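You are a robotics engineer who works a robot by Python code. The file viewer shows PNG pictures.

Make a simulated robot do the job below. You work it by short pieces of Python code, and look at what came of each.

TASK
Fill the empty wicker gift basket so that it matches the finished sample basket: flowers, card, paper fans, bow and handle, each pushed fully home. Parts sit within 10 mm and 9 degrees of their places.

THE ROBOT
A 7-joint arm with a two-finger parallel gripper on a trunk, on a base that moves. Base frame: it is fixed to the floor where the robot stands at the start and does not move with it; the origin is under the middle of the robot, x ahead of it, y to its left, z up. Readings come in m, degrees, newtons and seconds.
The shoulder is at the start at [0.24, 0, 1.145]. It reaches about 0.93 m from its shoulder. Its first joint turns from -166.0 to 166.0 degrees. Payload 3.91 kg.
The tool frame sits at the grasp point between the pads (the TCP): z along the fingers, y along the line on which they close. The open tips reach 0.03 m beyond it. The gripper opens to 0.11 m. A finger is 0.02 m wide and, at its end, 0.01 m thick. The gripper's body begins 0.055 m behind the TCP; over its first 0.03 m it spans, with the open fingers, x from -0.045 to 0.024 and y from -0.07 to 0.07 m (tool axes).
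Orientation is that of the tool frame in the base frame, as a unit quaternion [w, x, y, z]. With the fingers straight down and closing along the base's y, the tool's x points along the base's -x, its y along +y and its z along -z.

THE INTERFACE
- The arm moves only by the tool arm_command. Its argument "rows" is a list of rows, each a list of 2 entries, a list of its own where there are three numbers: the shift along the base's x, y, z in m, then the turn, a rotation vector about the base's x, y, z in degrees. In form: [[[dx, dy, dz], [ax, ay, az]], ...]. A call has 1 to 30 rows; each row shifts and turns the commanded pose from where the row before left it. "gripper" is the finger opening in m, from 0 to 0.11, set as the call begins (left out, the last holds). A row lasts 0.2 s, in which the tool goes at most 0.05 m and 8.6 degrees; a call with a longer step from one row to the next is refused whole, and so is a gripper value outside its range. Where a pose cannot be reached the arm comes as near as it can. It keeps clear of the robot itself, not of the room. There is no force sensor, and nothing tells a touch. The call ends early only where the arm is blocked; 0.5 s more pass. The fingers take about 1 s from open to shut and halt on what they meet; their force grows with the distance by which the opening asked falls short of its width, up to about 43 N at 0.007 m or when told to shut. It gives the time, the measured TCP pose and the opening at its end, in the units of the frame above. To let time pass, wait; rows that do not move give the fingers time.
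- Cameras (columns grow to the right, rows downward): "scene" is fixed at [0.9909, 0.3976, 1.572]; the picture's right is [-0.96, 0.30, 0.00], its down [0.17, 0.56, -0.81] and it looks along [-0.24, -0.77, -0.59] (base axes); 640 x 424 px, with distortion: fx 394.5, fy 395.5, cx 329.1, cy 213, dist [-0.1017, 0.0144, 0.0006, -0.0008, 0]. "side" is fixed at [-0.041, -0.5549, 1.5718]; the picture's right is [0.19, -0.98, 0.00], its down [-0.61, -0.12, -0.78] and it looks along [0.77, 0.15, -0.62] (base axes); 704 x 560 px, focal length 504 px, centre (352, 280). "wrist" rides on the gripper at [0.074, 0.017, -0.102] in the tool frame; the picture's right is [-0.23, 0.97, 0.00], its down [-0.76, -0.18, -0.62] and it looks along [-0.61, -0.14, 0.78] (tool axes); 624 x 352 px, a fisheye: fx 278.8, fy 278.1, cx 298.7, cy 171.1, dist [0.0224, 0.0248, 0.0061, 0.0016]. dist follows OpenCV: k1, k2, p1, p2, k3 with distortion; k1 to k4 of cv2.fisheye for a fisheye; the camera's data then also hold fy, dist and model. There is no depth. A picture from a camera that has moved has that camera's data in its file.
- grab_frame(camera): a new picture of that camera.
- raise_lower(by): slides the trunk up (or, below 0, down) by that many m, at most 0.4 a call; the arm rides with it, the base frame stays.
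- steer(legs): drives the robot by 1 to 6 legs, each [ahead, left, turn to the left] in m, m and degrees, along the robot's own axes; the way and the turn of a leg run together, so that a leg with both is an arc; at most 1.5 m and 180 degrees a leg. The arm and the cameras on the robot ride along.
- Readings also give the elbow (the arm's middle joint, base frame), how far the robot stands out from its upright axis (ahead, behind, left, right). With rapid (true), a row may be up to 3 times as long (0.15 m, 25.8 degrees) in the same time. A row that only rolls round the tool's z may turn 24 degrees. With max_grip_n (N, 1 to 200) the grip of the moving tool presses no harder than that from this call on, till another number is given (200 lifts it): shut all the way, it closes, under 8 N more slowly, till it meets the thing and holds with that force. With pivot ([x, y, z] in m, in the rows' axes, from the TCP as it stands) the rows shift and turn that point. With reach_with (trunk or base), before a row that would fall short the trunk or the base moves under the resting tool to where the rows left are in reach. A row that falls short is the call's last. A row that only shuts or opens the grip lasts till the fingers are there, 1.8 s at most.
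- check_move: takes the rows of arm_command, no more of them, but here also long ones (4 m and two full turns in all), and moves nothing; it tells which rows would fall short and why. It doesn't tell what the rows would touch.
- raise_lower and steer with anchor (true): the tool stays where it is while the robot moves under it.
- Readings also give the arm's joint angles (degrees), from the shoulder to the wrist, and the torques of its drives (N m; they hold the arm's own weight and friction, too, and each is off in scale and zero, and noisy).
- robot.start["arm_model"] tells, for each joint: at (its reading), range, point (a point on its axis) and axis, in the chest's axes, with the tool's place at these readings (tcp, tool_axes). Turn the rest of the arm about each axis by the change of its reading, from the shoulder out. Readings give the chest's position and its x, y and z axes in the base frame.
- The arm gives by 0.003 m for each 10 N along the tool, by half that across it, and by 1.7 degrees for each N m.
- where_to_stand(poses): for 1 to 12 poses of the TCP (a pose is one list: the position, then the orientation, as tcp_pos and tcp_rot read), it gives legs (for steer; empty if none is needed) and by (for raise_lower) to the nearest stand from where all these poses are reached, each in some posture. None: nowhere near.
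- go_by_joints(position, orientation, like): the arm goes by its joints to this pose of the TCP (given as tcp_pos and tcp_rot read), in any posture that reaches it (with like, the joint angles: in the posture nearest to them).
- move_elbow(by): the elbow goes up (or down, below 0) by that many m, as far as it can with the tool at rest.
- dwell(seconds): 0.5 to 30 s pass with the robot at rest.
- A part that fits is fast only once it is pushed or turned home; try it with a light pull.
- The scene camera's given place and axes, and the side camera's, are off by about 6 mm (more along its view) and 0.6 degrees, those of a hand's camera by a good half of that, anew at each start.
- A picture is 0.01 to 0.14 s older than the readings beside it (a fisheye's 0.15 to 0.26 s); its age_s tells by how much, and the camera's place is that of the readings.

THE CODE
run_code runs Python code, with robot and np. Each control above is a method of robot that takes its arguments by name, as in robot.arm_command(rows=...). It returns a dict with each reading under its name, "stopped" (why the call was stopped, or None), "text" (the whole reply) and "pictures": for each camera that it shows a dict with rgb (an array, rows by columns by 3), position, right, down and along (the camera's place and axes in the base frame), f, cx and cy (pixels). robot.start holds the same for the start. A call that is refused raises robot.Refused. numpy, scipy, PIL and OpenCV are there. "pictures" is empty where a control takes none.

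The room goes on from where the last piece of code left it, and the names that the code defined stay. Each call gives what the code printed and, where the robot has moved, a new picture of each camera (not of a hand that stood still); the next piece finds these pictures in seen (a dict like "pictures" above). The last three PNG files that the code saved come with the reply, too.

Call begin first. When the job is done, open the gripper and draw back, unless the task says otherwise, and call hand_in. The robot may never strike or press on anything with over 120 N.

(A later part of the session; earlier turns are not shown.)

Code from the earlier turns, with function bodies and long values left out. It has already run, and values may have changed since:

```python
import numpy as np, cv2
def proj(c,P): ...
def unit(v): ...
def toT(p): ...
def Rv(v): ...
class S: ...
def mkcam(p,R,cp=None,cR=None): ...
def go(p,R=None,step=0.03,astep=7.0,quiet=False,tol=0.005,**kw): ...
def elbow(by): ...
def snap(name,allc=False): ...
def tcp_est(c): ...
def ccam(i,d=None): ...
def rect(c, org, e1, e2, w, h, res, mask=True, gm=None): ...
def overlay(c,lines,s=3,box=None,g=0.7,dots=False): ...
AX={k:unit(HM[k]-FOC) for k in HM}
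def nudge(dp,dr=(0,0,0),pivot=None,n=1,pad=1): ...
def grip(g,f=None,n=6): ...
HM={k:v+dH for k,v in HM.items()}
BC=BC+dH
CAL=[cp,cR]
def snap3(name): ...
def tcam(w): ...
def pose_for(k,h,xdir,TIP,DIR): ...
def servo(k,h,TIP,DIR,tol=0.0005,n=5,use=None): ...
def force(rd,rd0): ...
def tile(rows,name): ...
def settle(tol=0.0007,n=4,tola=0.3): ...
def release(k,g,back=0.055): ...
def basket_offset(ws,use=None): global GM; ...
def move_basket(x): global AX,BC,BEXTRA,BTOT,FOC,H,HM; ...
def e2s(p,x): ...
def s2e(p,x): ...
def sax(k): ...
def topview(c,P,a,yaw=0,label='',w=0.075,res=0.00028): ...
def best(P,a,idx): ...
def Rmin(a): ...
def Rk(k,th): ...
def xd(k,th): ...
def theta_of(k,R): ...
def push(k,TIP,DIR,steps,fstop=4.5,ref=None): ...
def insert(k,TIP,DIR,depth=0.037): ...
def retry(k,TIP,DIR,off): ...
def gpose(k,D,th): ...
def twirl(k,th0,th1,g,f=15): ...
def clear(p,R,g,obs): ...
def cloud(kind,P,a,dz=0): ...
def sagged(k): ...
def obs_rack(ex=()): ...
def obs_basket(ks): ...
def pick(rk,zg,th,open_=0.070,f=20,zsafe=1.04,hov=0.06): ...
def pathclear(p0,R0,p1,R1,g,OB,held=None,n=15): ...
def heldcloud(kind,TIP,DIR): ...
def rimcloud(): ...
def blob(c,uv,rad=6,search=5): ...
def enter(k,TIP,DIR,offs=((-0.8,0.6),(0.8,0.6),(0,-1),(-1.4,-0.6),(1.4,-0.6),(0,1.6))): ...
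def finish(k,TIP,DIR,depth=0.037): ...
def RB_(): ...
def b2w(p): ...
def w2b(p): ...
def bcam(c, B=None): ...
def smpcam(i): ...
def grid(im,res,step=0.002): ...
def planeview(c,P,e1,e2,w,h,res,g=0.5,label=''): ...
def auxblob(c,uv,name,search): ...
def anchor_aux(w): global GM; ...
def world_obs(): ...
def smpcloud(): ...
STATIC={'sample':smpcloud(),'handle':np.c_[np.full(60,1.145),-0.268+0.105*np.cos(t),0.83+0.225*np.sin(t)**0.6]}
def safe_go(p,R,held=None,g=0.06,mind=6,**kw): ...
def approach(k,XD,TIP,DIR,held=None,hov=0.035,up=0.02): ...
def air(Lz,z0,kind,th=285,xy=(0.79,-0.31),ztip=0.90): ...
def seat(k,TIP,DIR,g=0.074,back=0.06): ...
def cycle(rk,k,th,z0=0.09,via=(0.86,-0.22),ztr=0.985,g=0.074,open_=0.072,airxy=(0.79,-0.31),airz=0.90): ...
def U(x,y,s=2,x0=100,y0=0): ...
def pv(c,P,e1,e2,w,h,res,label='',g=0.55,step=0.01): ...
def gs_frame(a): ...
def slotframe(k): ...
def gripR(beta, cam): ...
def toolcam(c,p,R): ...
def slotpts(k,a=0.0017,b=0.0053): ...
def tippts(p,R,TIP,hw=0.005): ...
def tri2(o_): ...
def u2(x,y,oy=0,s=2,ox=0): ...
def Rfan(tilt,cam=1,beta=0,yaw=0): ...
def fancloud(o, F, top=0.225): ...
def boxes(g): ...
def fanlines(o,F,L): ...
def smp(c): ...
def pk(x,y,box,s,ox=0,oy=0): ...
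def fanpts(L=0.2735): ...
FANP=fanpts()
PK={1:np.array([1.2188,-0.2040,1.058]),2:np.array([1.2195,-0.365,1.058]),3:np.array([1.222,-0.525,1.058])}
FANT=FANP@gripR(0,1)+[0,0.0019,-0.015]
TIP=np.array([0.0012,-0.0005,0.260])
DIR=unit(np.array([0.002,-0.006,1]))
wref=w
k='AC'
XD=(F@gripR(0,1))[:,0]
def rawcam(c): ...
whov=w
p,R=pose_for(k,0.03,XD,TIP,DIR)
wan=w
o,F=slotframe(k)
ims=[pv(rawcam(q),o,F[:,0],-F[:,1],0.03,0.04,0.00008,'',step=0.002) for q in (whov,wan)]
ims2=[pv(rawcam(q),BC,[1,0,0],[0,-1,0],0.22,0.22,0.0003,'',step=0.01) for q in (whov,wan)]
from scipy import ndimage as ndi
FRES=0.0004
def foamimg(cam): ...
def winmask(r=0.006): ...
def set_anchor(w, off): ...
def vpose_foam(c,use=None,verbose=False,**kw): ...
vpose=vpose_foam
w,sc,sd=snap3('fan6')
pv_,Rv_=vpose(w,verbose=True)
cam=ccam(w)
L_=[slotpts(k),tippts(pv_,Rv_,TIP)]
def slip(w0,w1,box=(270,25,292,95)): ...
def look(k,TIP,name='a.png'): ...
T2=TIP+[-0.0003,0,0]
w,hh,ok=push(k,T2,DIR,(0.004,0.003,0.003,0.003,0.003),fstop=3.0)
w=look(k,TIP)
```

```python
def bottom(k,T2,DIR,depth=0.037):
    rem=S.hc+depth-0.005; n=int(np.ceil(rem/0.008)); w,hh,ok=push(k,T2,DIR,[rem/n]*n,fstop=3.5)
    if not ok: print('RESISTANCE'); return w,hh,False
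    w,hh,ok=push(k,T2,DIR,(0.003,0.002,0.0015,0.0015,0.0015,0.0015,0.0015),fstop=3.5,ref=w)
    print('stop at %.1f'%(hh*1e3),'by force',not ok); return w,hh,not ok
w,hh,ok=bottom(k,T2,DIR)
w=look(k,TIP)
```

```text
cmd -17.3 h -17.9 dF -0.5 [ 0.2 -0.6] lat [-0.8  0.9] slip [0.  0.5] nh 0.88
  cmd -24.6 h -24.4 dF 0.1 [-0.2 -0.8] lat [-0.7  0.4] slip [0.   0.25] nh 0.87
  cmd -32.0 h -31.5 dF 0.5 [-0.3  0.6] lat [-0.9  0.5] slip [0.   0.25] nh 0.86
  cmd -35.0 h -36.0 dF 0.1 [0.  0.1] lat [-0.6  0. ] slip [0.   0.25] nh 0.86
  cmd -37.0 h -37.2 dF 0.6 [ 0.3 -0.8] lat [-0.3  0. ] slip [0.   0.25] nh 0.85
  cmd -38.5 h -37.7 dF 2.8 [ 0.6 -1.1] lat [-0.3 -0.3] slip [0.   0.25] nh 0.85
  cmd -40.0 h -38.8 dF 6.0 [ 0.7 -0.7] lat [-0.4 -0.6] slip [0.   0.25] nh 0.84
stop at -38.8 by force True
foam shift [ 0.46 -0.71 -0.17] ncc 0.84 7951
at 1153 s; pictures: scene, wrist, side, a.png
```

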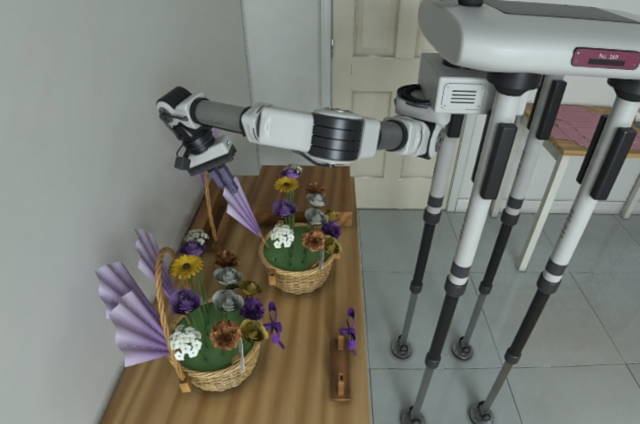

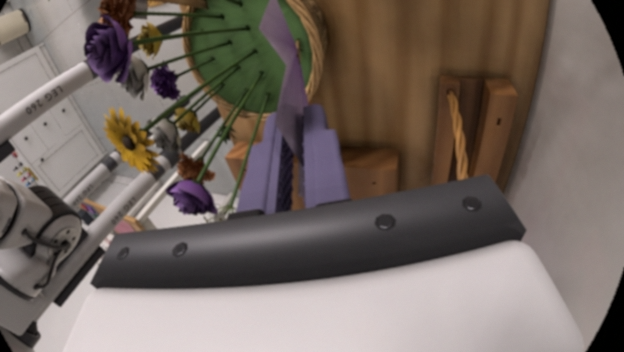

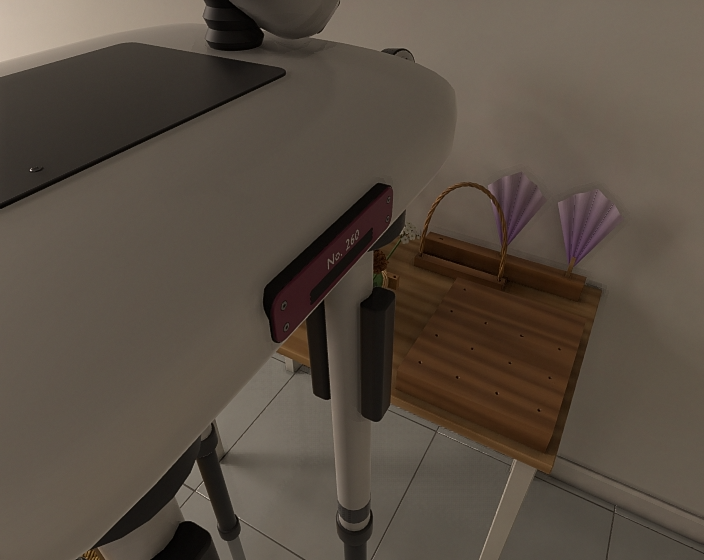

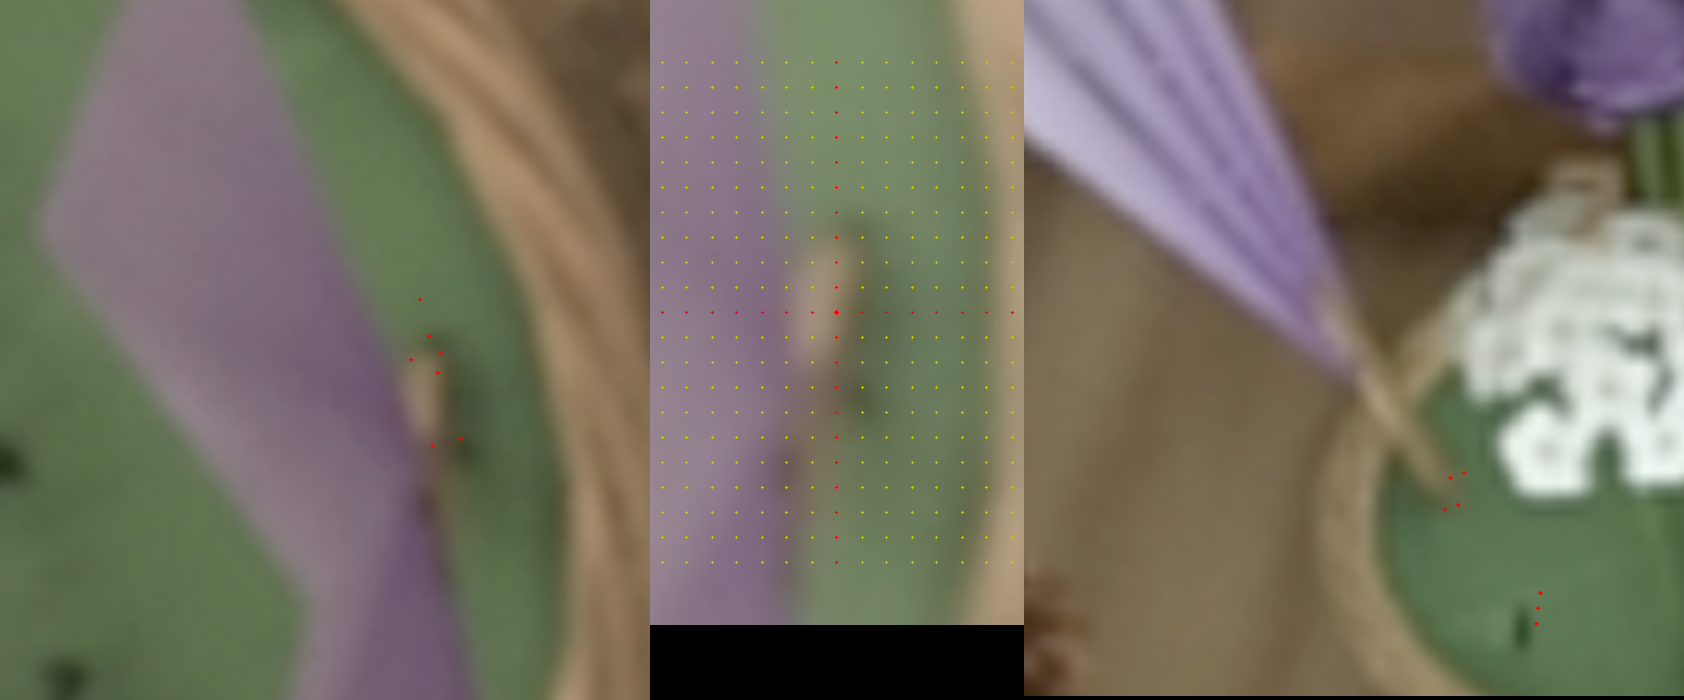

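```python
def letgo(k,g=0.026,back=0.062):
    nudge(AX[k]*0.001); grip(g,n=5); wr=snap('rel'); S.p,S.R=tcp_est(wr)
    go(S.p+AX[k]*back,step=0.01,quiet=True,tol=0.007)
    o,F=slotframe(k); STATIC[k]=(FANP+[0,0,0.237])@F.T+o
    return wr
wr=letgo(k); wa,sc,sd=snap3('after'); o,F=slotframe(k)
im0=overlay(sc,fanlines(o,F,0.237),s=5,box=(170,130,330,290)); im1=overlay(rawcam(wa),fanlines(o,F,0.237),s=4,box=(220,0,400,200))
safe_go([1.12,-0.12,1.17],Rfan(-5),None,0.026,mind=8,step=0.02)
safe_go([1.19,-0.364,1.14],Rfan(3),None,0.034,mind=15,gripper=0.034)
PK[2]=np.array([1.2175,-0.3638,1.058])
Rg=Rfan(0.3); pg=np.array([1.2160,-0.3636,1.043])-Rg[:,1]*0.0019
safe_go(pg+[0,0,0.058],Rg,None,0.034,mind=10,step=0.01,astep=3); settle()
w,sc,sd=snap3('fanhov'); print(w['rd']['joint angles'],toT(w['rd']['elbow']))
L_=fanlines(PK[2]-[0,0,0.2265],np.eye(3),0.2265)
tile([[im0,im1],[overlay(rawcam(w),L_,s=4,box=(220,0,400,200)),overlay(sd,L_,s=6,box=(470,130,570,270))]],'a.png')
```

```text
gap 0.0262 tcp [ 1.   0.1 -0.5]
 settled [-0.1  0.2 -0.4] [-0.11 -0.12  0.05] 1
[-15.4, 108.8, 94.8, 60.2, 71.5, 94.8, -134.2] [ 0.9333 -0.1373  1.2599]
at 1166 s; pictures: scene, wrist, side, a.png
```

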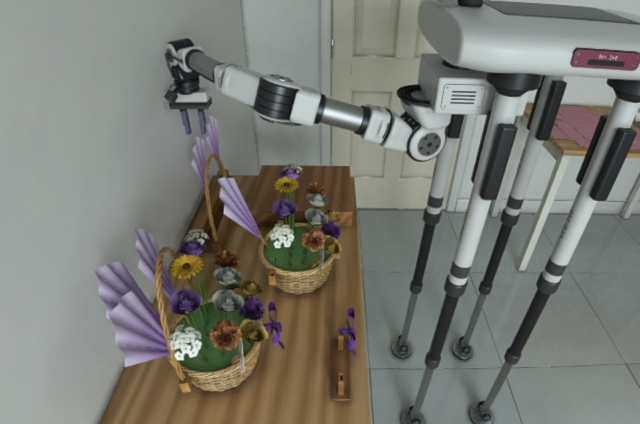

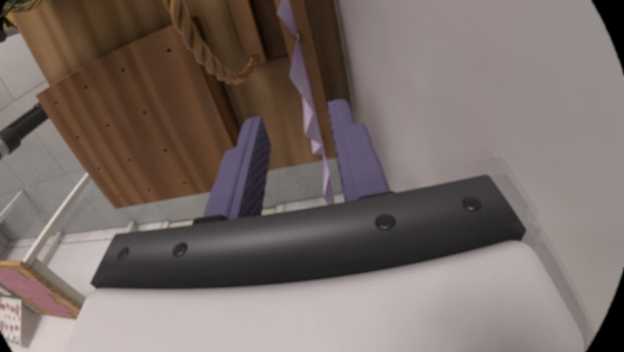

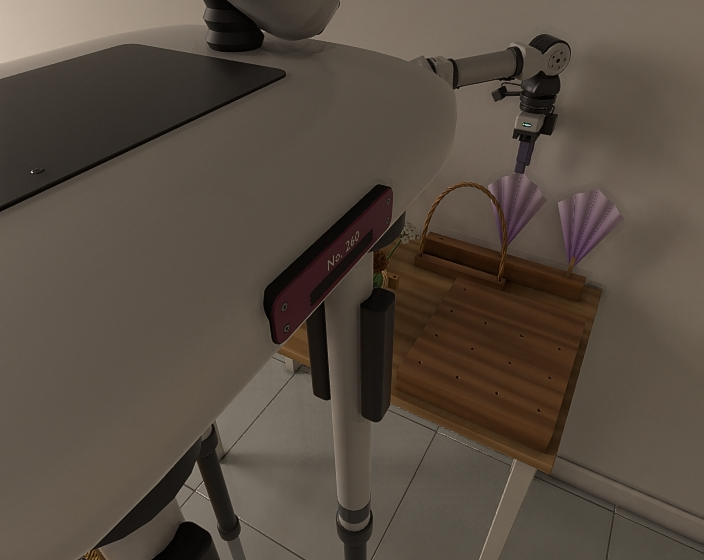

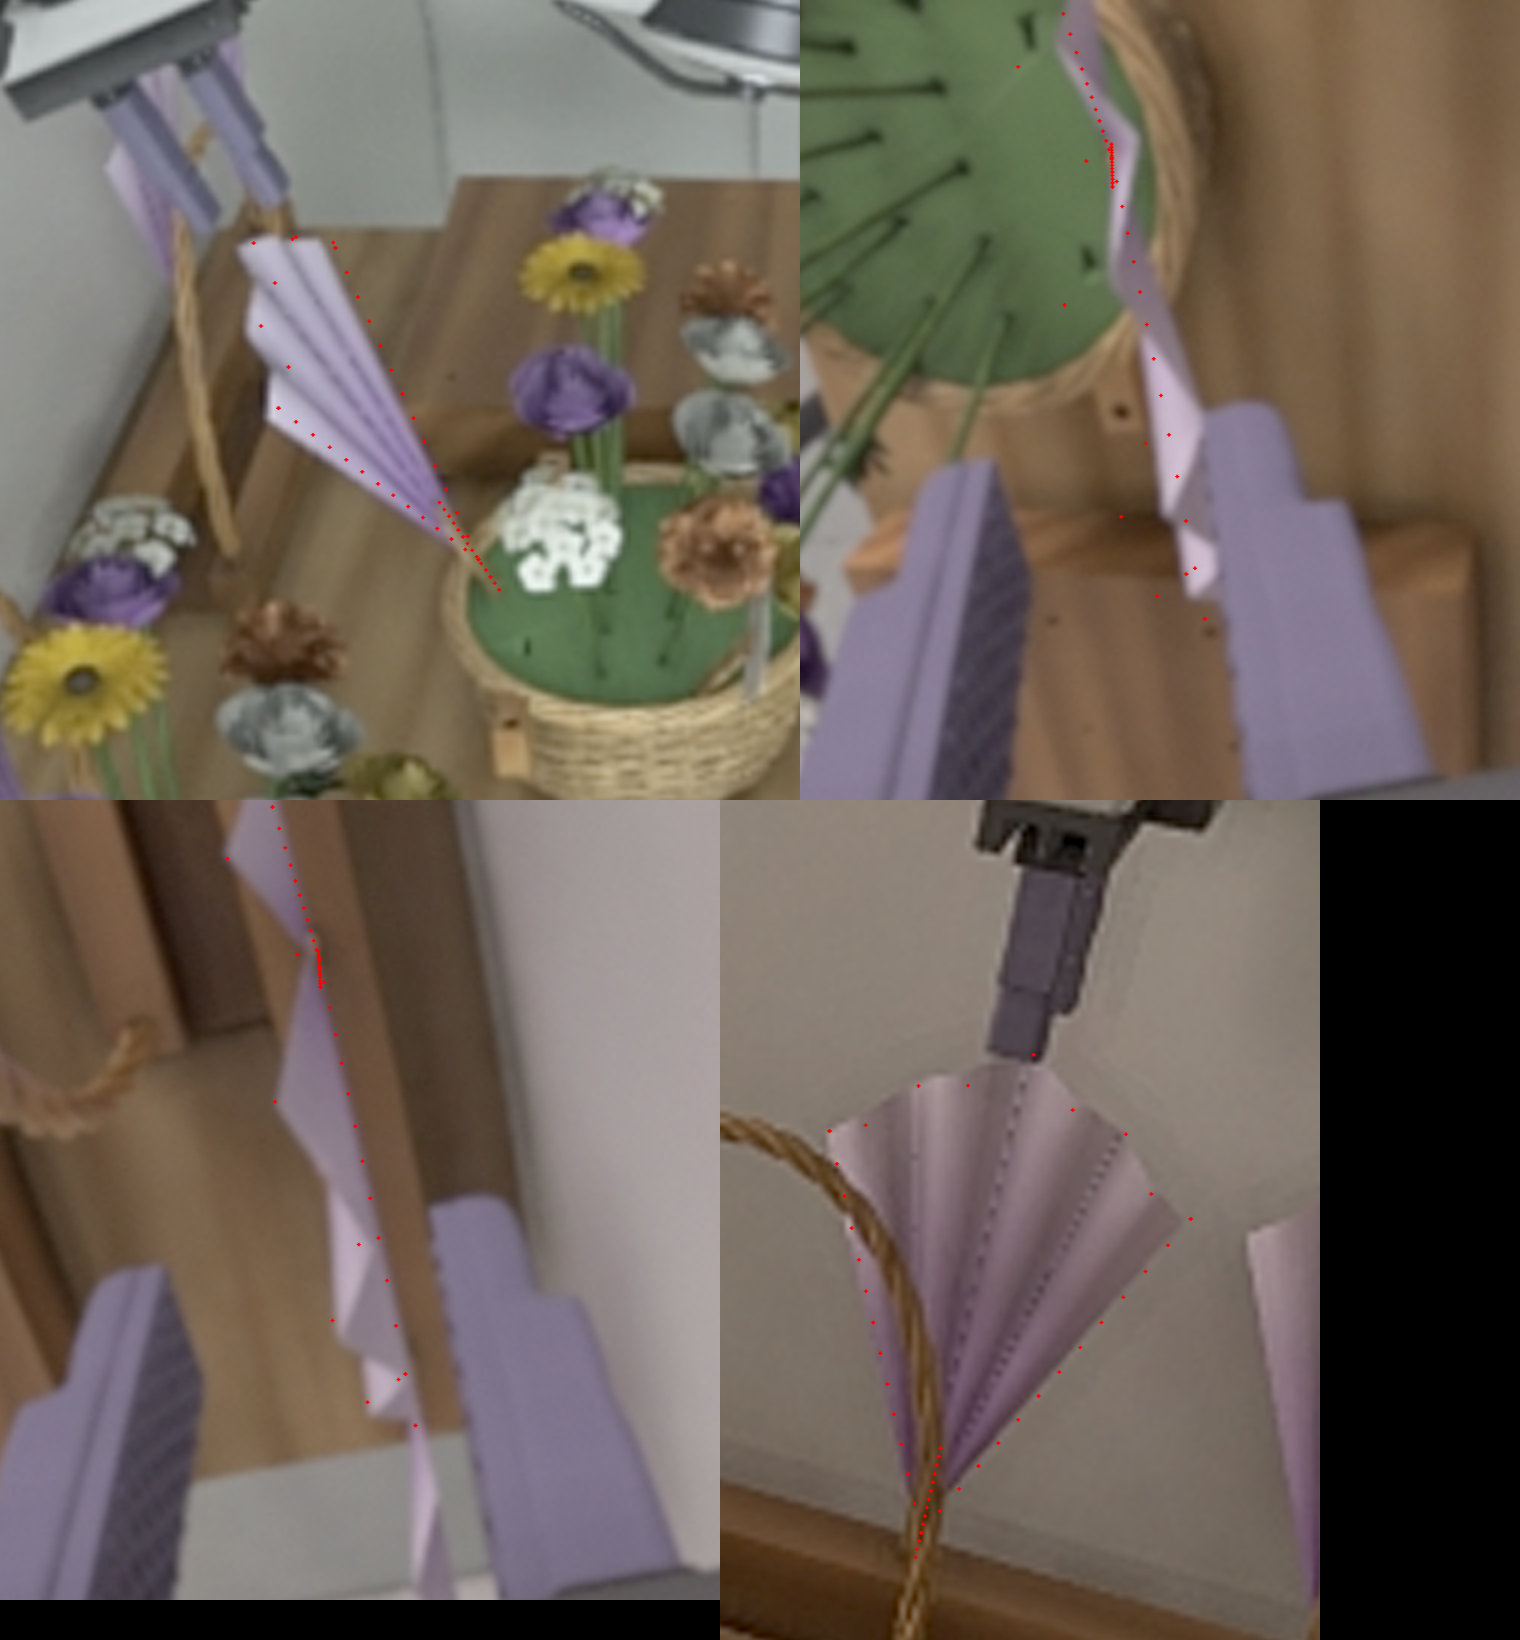

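```python
def pickfan(i,pg):
    rd0=S.last
    go(pg,step=0.012,quiet=True); settle(n=5)
    w0=snap('fanpre'); print(np.round(force(w0['rd'],rd0),1),tcp_est(w0)[0])
    grip(0.0,25,n=8); w1=snap('fangrip'); print(np.round(force(w1['rd'],w0['rd']),1),tcp_est(w1)[0])
    if not 0.006<w1['rd']['finger_gap']<0.0095: raise RuntimeError('odd gap')
    del STATIC['fan%d'%i]
    for dz in (0.008,0.02,0.038):
        go(S.p+[0,0,dz],step=0.007,quiet=True); w=snap('fanlift'); F_=force(w['rd'],w1['rd']); print(np.round(F_,1),tcp_est(w)[0],w['rd']['finger_gap'],slip(w1,w))
        if np.linalg.norm(F_)>5: raise RuntimeError('load')
    w,sc,sd=snap3('fanup'); p_,R_=tcp_est(w)
    tw=tcam(w); ts=toolcam(sc,p_,R_); td=toolcam(sd,p_,R_)
    ims=[pv(tw,[0.005,0.002,0.225],[0,1,0],[0,0,1],0.03,0.11,0.00015,'wrist x=5',step=0.005),
    pv(td,[0,0.002,0.225],[-1,0,0],[0,0,1],0.04,0.11,0.00015,'side',step=0.005),
    pv(tw,[0.0,0.002,0.2585],[0,1,0],[-1,0,0],0.03,0.05,0.0001,'wrist z=258',step=0.002),
    overlay(tw,[],s=6,box=(250,0,330,120)),overlay(tcam(wref),[],s=6,box=(250,0,330,120))]
    tile([ims],'a.png'); print('vs first fan',slip(wref,w)); return w
w2=pickfan(2,pg)
```

```text
settled [ 0.7  0.3 -0.1] [-0.08 -0.1   0.1 ] 1
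[-1.6  0.3  1.2] [ 1.2148 -0.3633  1.0429]
gap 0.0083 tcp [ 1.6  0.7 -0.5]
[0.7 0.6 0.4] [ 1.2152 -0.3626  1.0426]
[-0.3 -0.5 -1. ] [ 1.2147 -0.3639  1.0512] 0.0083 (array([0., 0.]), 0.996802806854248)
[ 0.8 -0.8 -1. ] [ 1.2139 -0.3631  1.0706] 0.0083 (array([0., 0.]), 0.9954614639282227)
[-0.1 -0.8 -1.6] [ 1.2138 -0.3642  1.1087] 0.0083 (array([ 0.  , -0.25]), 0.994312584400177)
vs first fan (array([1.25, 3.25]), 0.9782790541648865)
at 1179 s; pictures: scene, wrist, side, a.png
```

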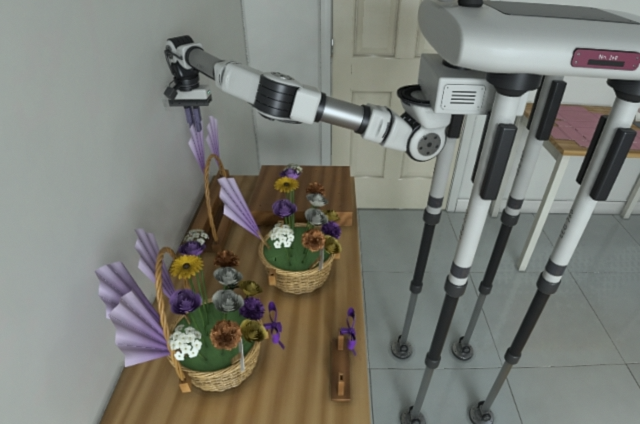

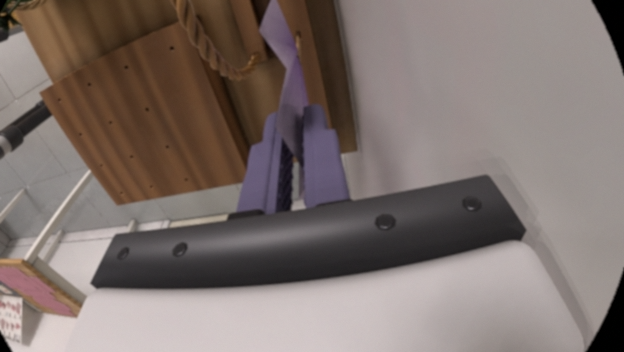

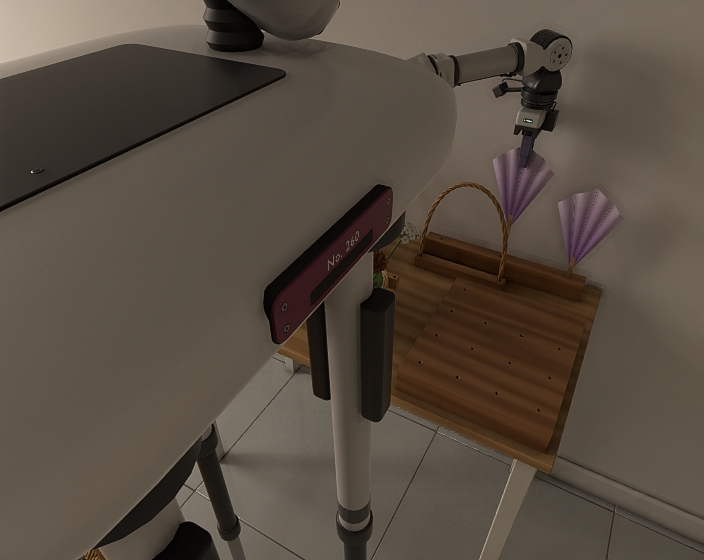

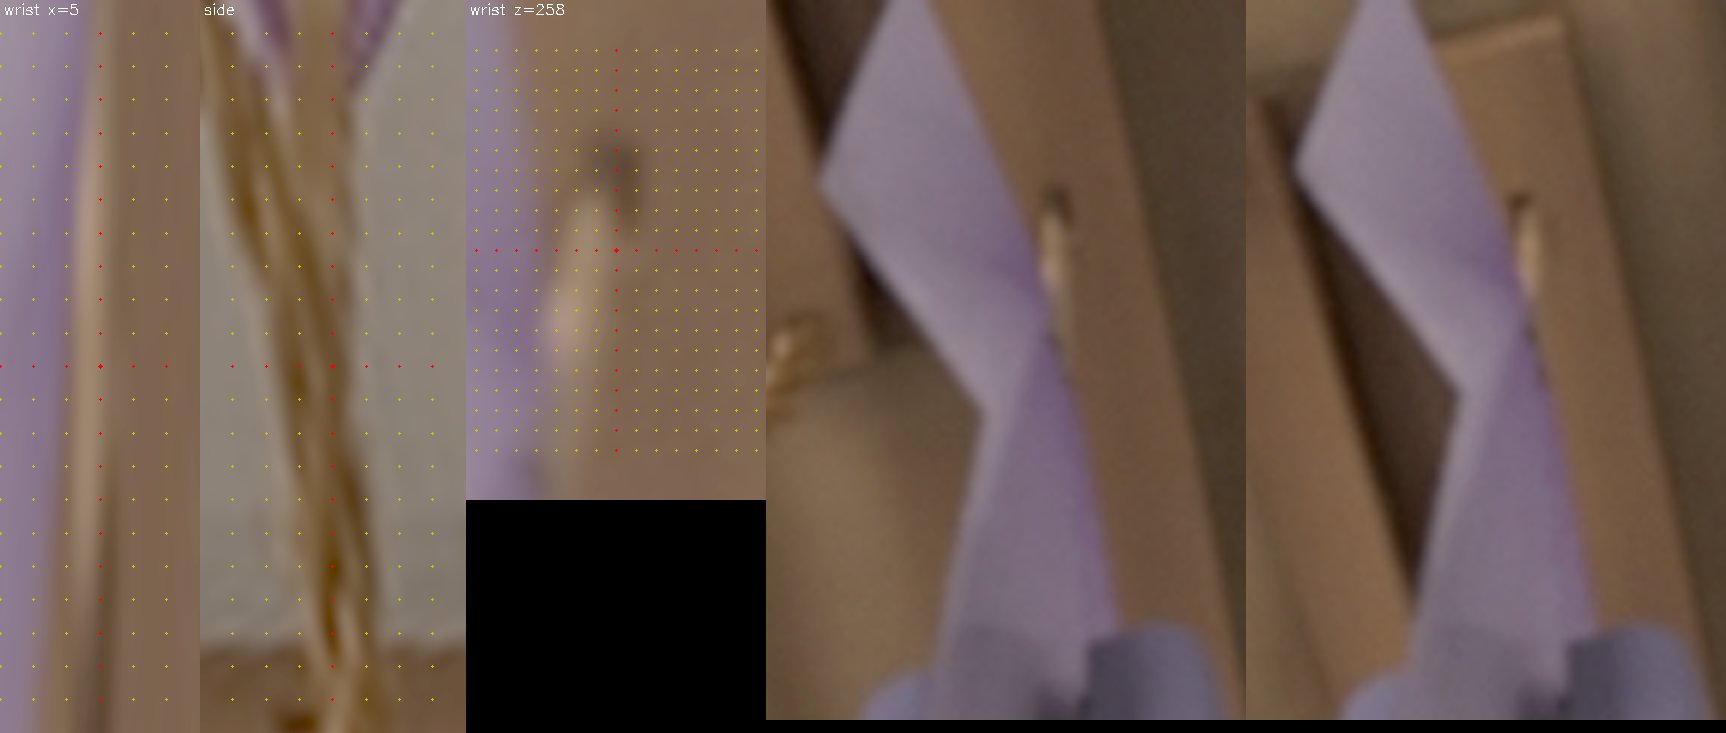

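```python
TIP=np.array([0.0013,0.0002,0.260]); DIR=unit(np.array([0.008,-0.005,1]))
o,F=slotframe('AC'); STATIC['AC']=(FANP+[0,0,0.237])@(F@Rv([0,1.3,0])).T+o
k='AL'; o,F=slotframe(k); XD=(F@gripR(0,1))[:,0]
ph,Rh=pose_for(k,0.055,XD,TIP,DIR)
WP=[([1.187,-0.364,1.14],Rfan(1)),([1.18,-0.475,1.16],Rfan(1)),([1.09,-0.475,1.17],Rfan(-2)),([1.045,-0.36,1.175],Rfan(-14)),([1.045,-0.15,1.175],Rfan(-15)),(ph,Rh)]
OB=world_obs(); p0,R0=S.p,S.R
for p,R in WP:
    print(np.round(p,3),pathclear(p0,R0,np.array(p),R,0.008,OB,FANT[::2])); p0,R0=np.array(p),R
for j,(p,R) in enumerate(WP):
    if j in (0,3): elbow(0.08)
    o_=safe_go(p,R,FANT[::2],0.008,mind=10,step=0.02); print(o_['joint angles'],np.round(toT(o_['elbow']),2))
p,R=pose_for(k,0.03,XD,TIP,DIR)
safe_go(p-R[:,0]*0.008,R,FANT[::2],0.008,mind=6,step=0.008); settle()
wan,sc,sd=snap3('anchor'); print(slip(w2,wan))
tile([[pv(rawcam(wan),o,F[:,0],-F[:,1],0.03,0.05,0.00008,'',step=0.002),pv(rawcam(wan),BC,[1,0,0],[0,-1,0],0.22,0.22,0.0003,'',step=0.01)]],'a.png')
```

```text
[ 1.187 -0.364  1.14 ] (np.float64(13.2), 'wall', 0, np.float64(0.0))
[ 1.18  -0.475  1.16 ] (np.float64(30.2), 'fan3', 'held', np.float64(0.71))
[ 1.09  -0.475  1.17 ] (np.float64(32.3), 'fan3', 'held', np.float64(0.0))
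[ 1.045 -0.36   1.175] (np.float64(102.8), 'handle', 'held', np.float64(0.43))
[ 1.045 -0.15   1.175] (np.float64(30.0), 'AC', 'held', np.float64(1.0))
[1.035 0.043 1.162] (np.float64(19.6), 'AC', 'held', np.float64(0.5))
elbow [ 0.9074 -0.1729  1.3322] [-9.6, 123.4, 123.7, 59.5, 44.5, 82.7, -126.0] [-0.3 -0.6 -0.1]
[-16.4, 123.0, 109.2, 66.2, 53.0, 87.3, -132.8] [ 0.9  -0.14  1.34]
[-0.7, 115.9, 101.1, 51.5, 63.6, 97.2, -139.5] [ 0.92 -0.22  1.3 ]
[-11.2, 118.6, 91.5, 74.9, 60.3, 96.5, -154.3] [ 0.91 -0.17  1.32]
elbow [ 0.9018 -0.1725  1.3437] [-10.6, 123.5, 98.1, 74.7, 54.1, 92.6, -151.7] [-1.3 -0.7  0.6]
[-29.8, 119.0, 86.0, 87.1, 49.0, 101.8, -150.5] [ 0.88 -0.07  1.33]
[-55.6, 115.7, 80.6, 91.8, 54.1, 109.0, -131.6] [0.8  0.05 1.31]
[-71.0, 109.2, 82.7, 76.2, 52.7, 112.8, -101.8] [0.73 0.11 1.27]
 settled [ 0.3 -0.7  0.5] [-0.03 -0.22 -0.13] 2
(array([ 0.  , -0.75]), 0.9815338850021362)
at 1199 s; pictures: scene, wrist, side, a.png
```

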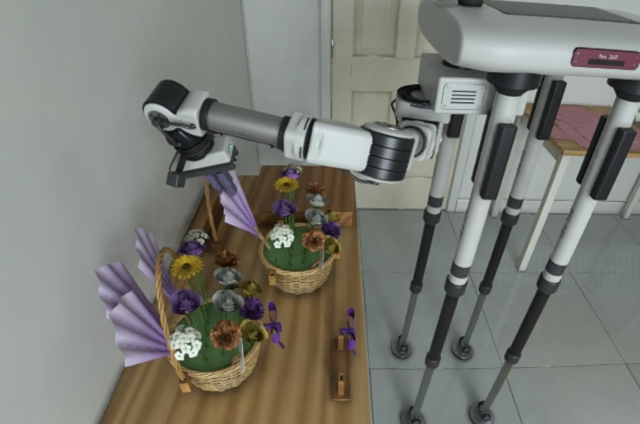

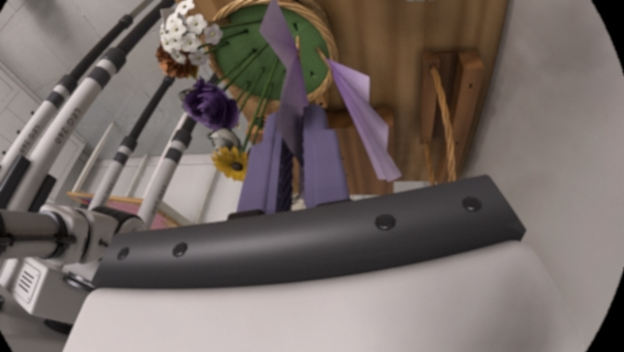

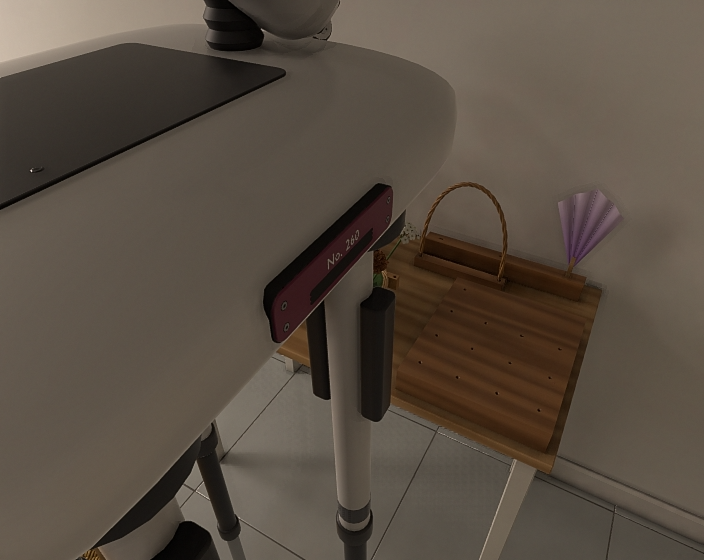

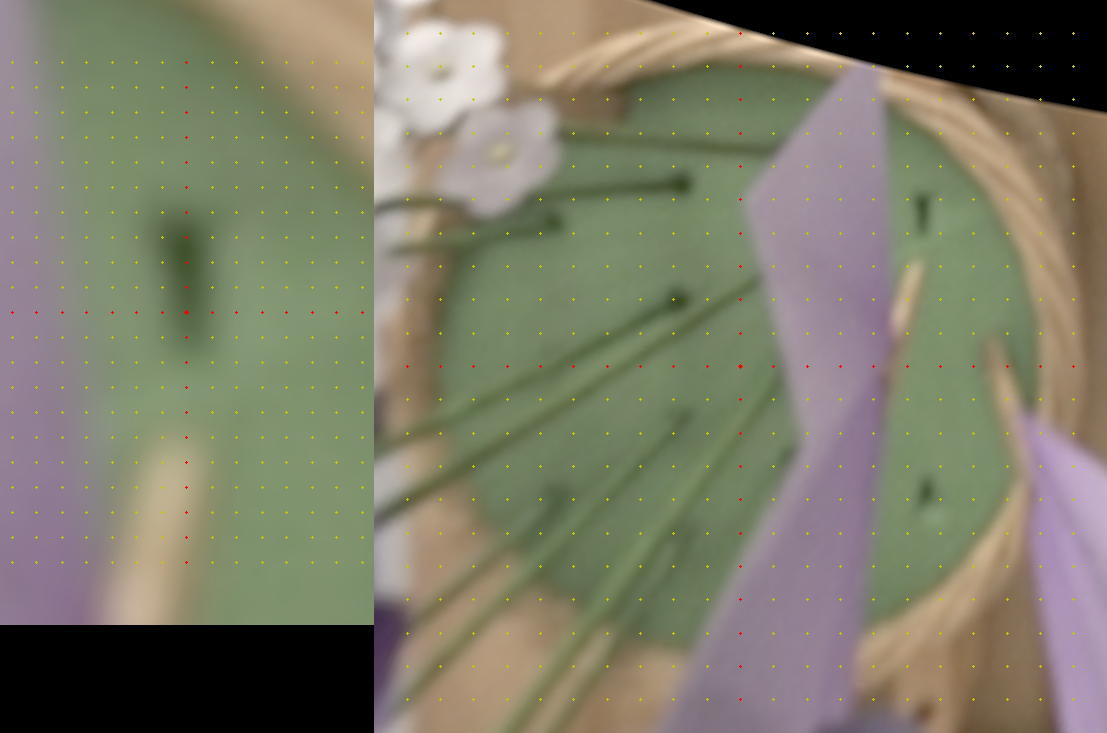

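```python
set_anchor(wan,F[:,0]*0.0002+F[:,1]*0.0020)
w,hh,lat=servo(k,0.014,TIP,DIR,tol=0.001,n=3)
w,hh,lat=servo(k,0.006,TIP,DIR,n=6)
tile([[pv(tcam(q),[0.0,0.002,0.2585],[0,1,0],[-1,0,0],0.03,0.05,0.0001,n_,step=0.002) for q,n_ in ((S.shots[whov['i']],'fan1'),(w2,'lift'),(wan,'anchor'),(w,'now'))]],'b.png')
w=look(k,TIP)
```

```text
h 30.4 lat [-10.68   0.78] ang [ 0.18 -0.02] nh 0.99
 h 12.9 lat [-0.86  0.32] ang [0.13 0.  ] nh 0.88
 h 12.9 lat [-0.82  0.27] ang [0.13 0.  ] nh 0.87
 h 6.7 lat [0.4  0.57] ang [0.15 0.06] nh 0.85
 h 5.9 lat [ 0.18 -0.51] ang [ 0.13 -0.01] nh 0.87
 h 6.0 lat [-0.46 -0.12] ang [ 0.13 -0.01] nh 0.87
foam shift [-0.25 -0.09  0.09] ncc 0.86 6471
at 1206 s; pictures: scene, wrist, side, b.png, a.png
```

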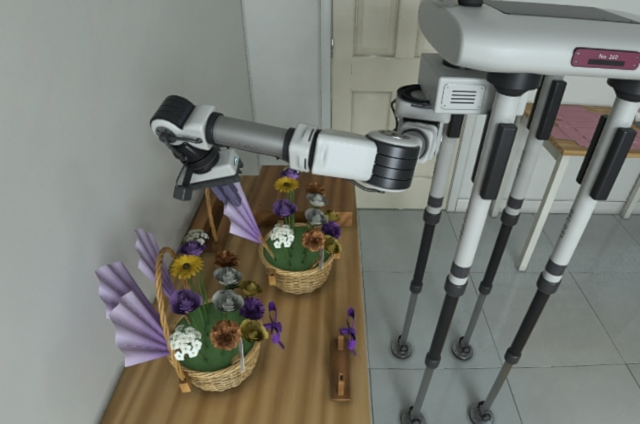

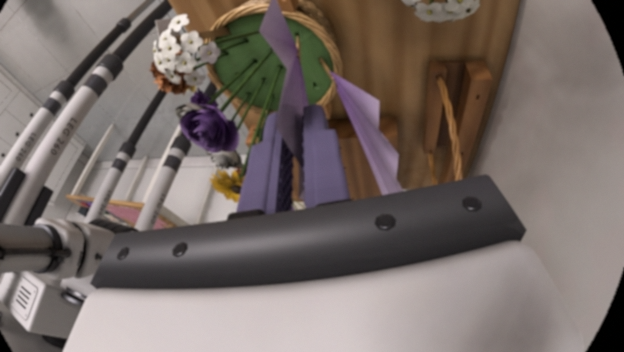

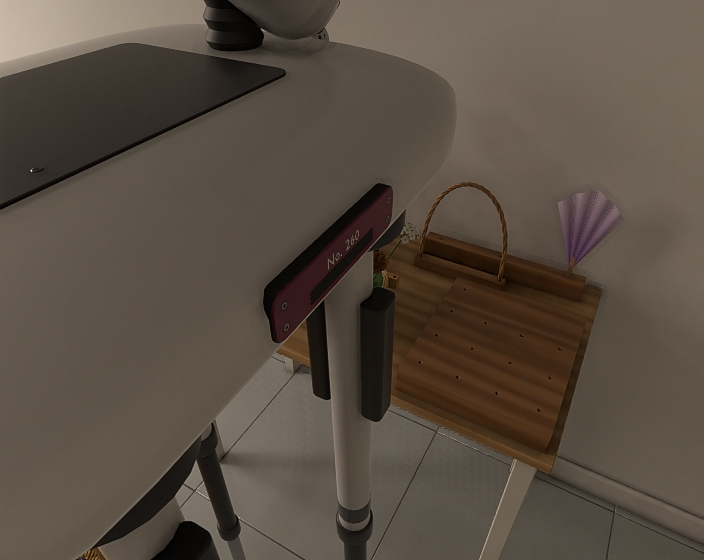

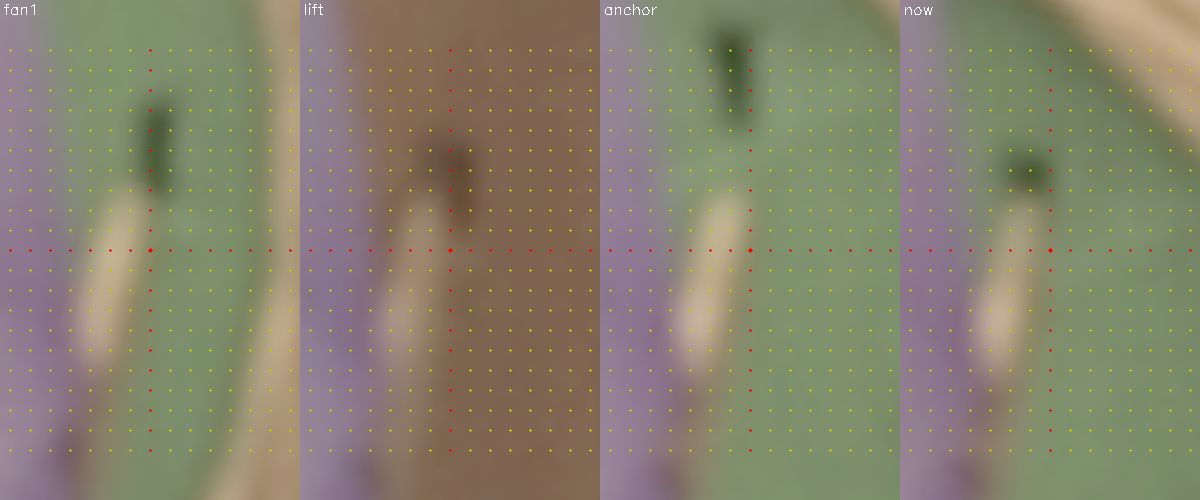

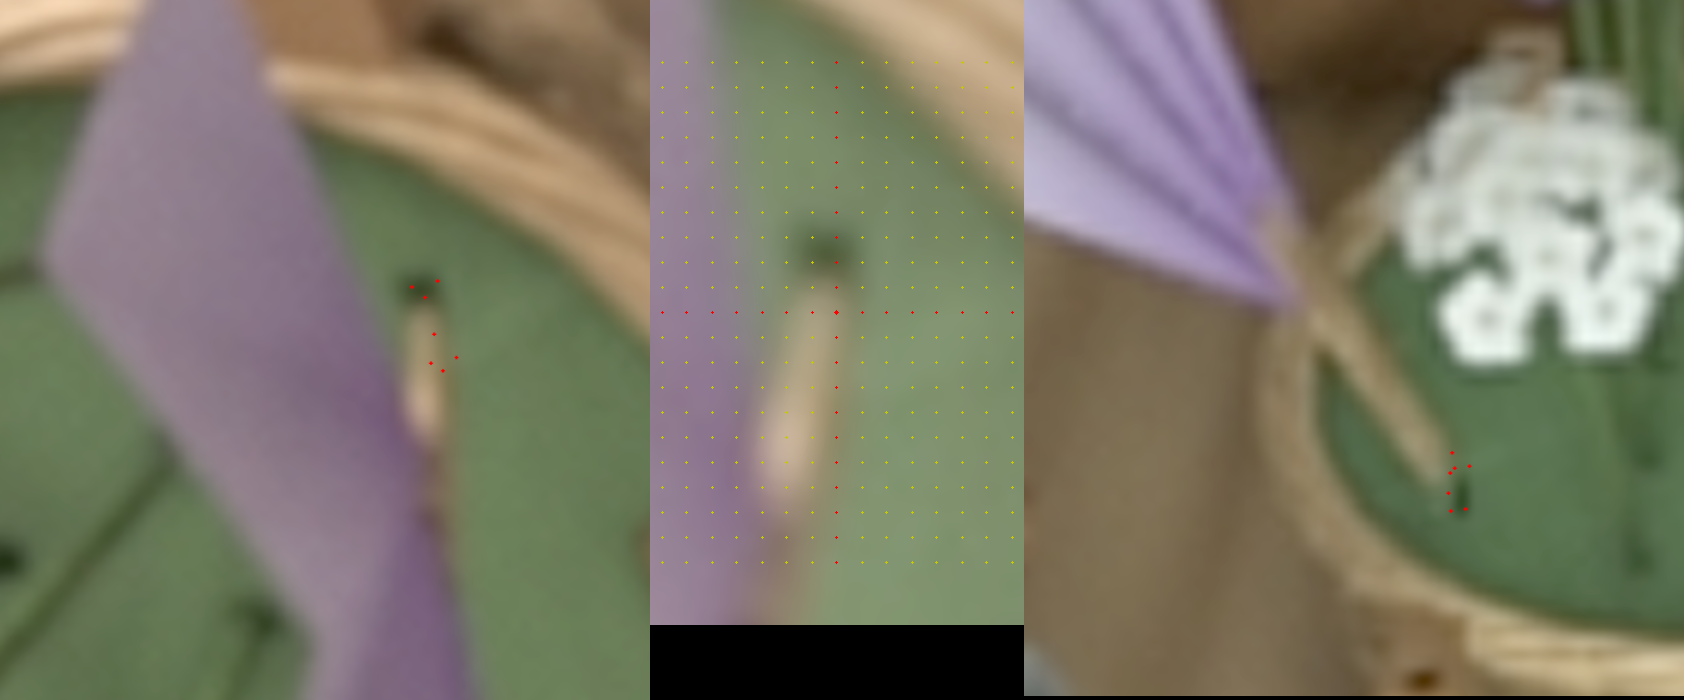

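```python
T2=np.array([0.0005,-0.0001,0.260])
w,hh,lat=servo(k,0.006,T2,DIR,n=5,tol=0.0004)
S.hc=hh; S.lat=np.zeros(3); S.w0=w; S.wprev=w
w,hh,ok=push(k,T2,DIR,(0.004,0.003,0.003,0.003,0.003),fstop=3.0); print(ok)
if ok: w,hh,ok=bottom(k,T2,DIR)
w=look(k,TIP)
```

```text
h 6.1 lat [-1.17 -0.45] ang [0.12 0.04] nh 0.86
 h 6.4 lat [-0.16 -0.56] ang [ 0.13 -0.02] nh 0.86
 h 6.4 lat [-0.2  -0.59] ang [ 0.13 -0.02] nh 0.87
 h 7.3 lat [-0.06  1.11] ang [0.07 0.01] nh 0.85
 h 6.4 lat [0.23 0.38] ang [0.12 0.02] nh 0.88
  cmd 2.4 h 2.0 dF -0.5 [-0.4 -1.1] lat [-0.2  1.3] slip [0. 0.] nh 0.87
  cmd -0.6 h -1.4 dF -0.9 [0.5 1.4] lat [ 0.5 -0.1] slip [0.   0.25] nh 0.85
  cmd -3.6 h -3.8 dF 0.1 [-0.3 -0.5] lat [ 0.3 -0.4] slip [0. 0.] nh 0.81
  cmd -6.6 h -6.2 dF 0.6 [ 0.1 -0.2] lat [ 0.2 -0.3] slip [0. 0.] nh 0.82
  cmd -9.6 h -10.4 dF -0.1 [0.5 1.1] lat [-0.8 -0.5] slip [0.   0.25] nh 0.81
True
  cmd -17.1 h -17.0 dF 1.4 [ 0.1 -2. ] lat [-0.6 -1. ] slip [0.25 0.  ] nh 0.85
  cmd -24.5 h -26.1 dF -1.0 [-0.2  0.6] lat [-0.5 -1.2] slip [ 0.25 -0.25] nh 0.77
  cmd -32.0 h -32.8 dF -1.1 [0.6 0.7] lat [-0.1 -0.4] slip [ 0.25 -0.25] nh 0.8
  cmd -35.0 h -35.4 dF 1.6 [-0.2 -0.8] lat [ 0.  -0.6] slip [ 0.25 -0.5 ] nh 0.81
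  cmd -37.0 h -36.6 dF 1.6 [0.4 0.1] lat [ 0.2 -0.4] slip [ 0.   -0.75] nh 0.84
  cmd -38.5 h -38.8 dF 2.9 [0.6 0.4] lat [-0.  -0.5] slip [ 0.   -0.75] nh 0.83
  cmd -40.0 h -38.7 dF 6.9 [-0.5 -0.7] lat [ 0.3 -0.7] slip [ 0.   -0.75] nh 0.8
stop at -38.7 by force True
foam shift [ 0.04 -0.14  0.03] ncc 0.82 5742
at 1226 s; pictures: scene, wrist, side, a.png
```

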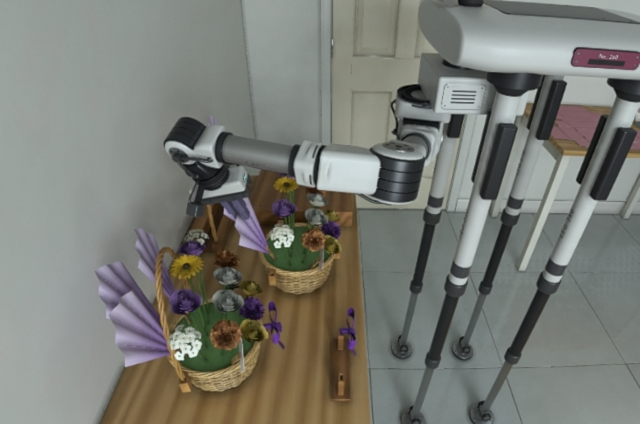

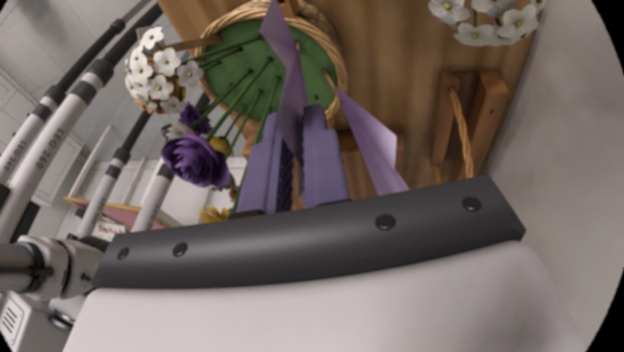

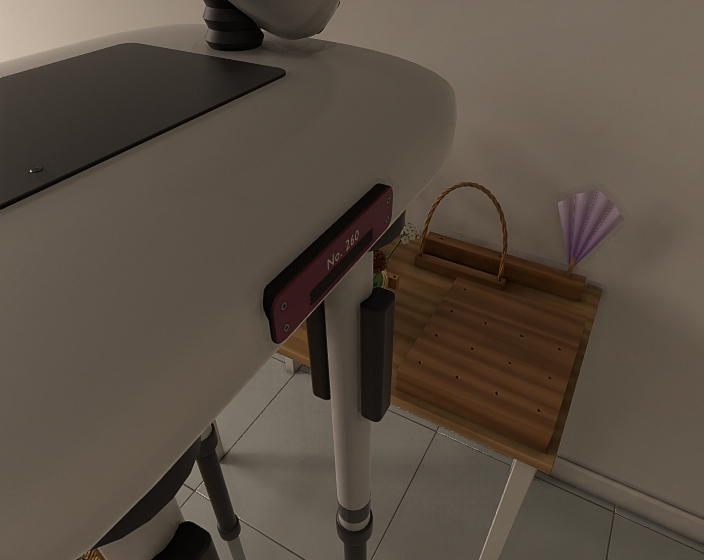

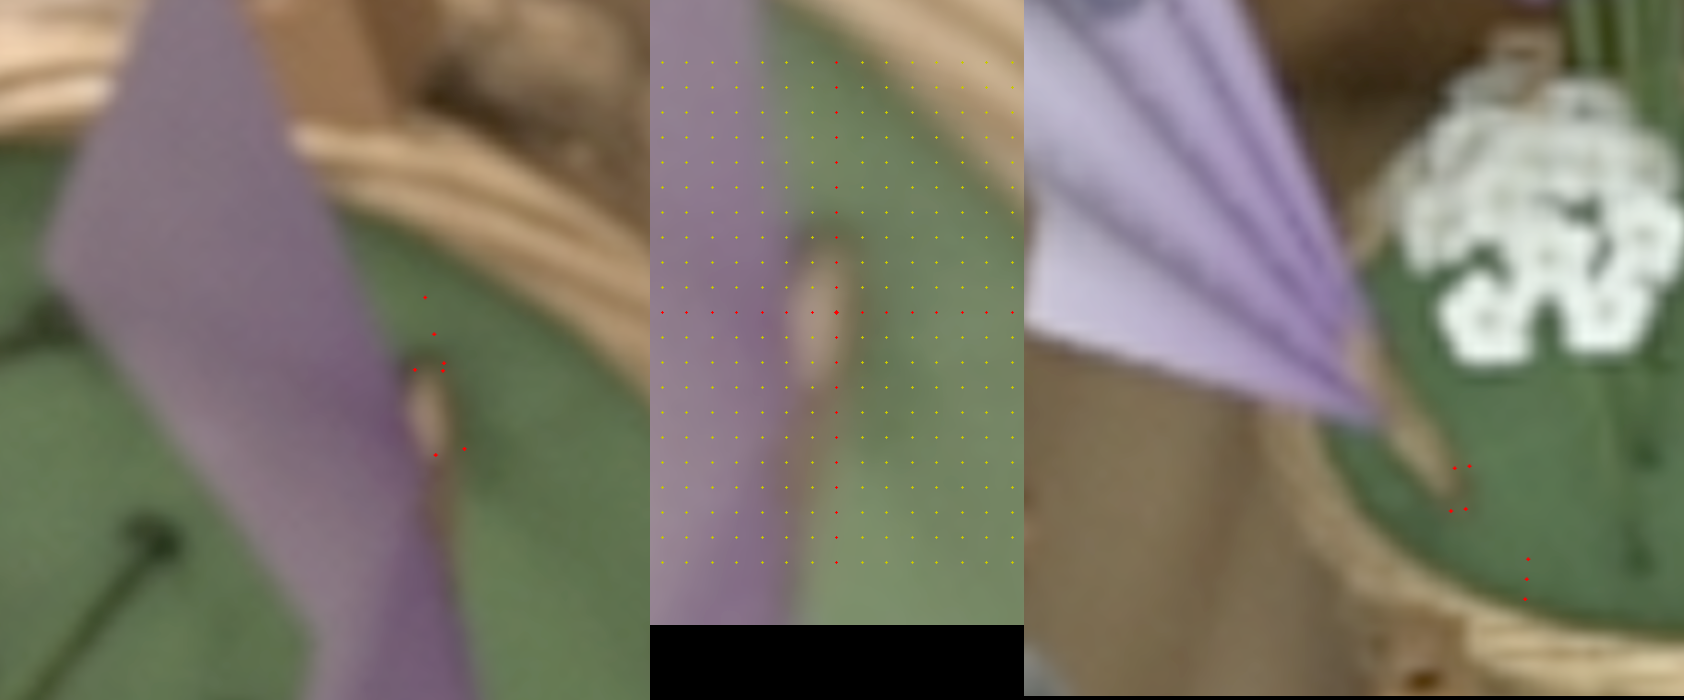

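```python
wr=letgo(k); o,F=slotframe(k); STATIC[k]=(FANP+[0,0,0.237])@(F@Rv([-1,1.3,0])).T+o
elbow(0.1)
safe_go([1.05,-0.02,1.185],Rfan(-8,1,8),None,0.026,mind=5,step=0.02)
wa,sc,sd=snap3('after')
safe_go([1.10,-0.30,1.17],Rfan(0),None,0.034,mind=15,gripper=0.034)
wb,sc,sd=snap3('after'); im0=overlay(sc,fanlines(o,F,0.237),s=5,box=(170,130,330,290))
safe_go([1.18,-0.524,1.13],Rfan(3),None,0.034,mind=15)
PK[3]=np.array([1.219,-0.5245,1.058]); STATIC['fan3']=FANP+PK[3]
Rg=Rfan(0.3); pg=np.array([1.2165,-0.524,1.043])-Rg[:,1]*0.0019
safe_go(pg+[0,0,0.058],Rg,None,0.034,mind=10,step=0.01,astep=3); settle()
w,sc,sd=snap3('fanhov'); print(w['rd']['joint angles'],toT(w['rd']['elbow']))
L_=fanlines(PK[3]-[0,0,0.2265],np.eye(3),0.2265)
tile([[im0],[overlay(rawcam(w),L_,s=4,box=(220,0,400,200)),overlay(sd,L_,s=6,box=(540,140,640,280))]],'a.png')
```

```text
gap 0.0262 tcp [-0.3  2.1 -1.7]
elbow [0.7216 0.0946 1.3196] [-72.8, 119.2, 98.3, 81.0, 41.7, 100.9, -94.7] [ 0.3 -1.1  0.9]
 settled [ 0.4 -0.6  0.2] [-0.03  0.06  0.17] 1
[14.9, 104.9, 98.3, 26.7, 76.0, 99.3, -131.1] [ 0.9259 -0.3192  1.2389]
at 1243 s; pictures: scene, wrist, side, a.png
```

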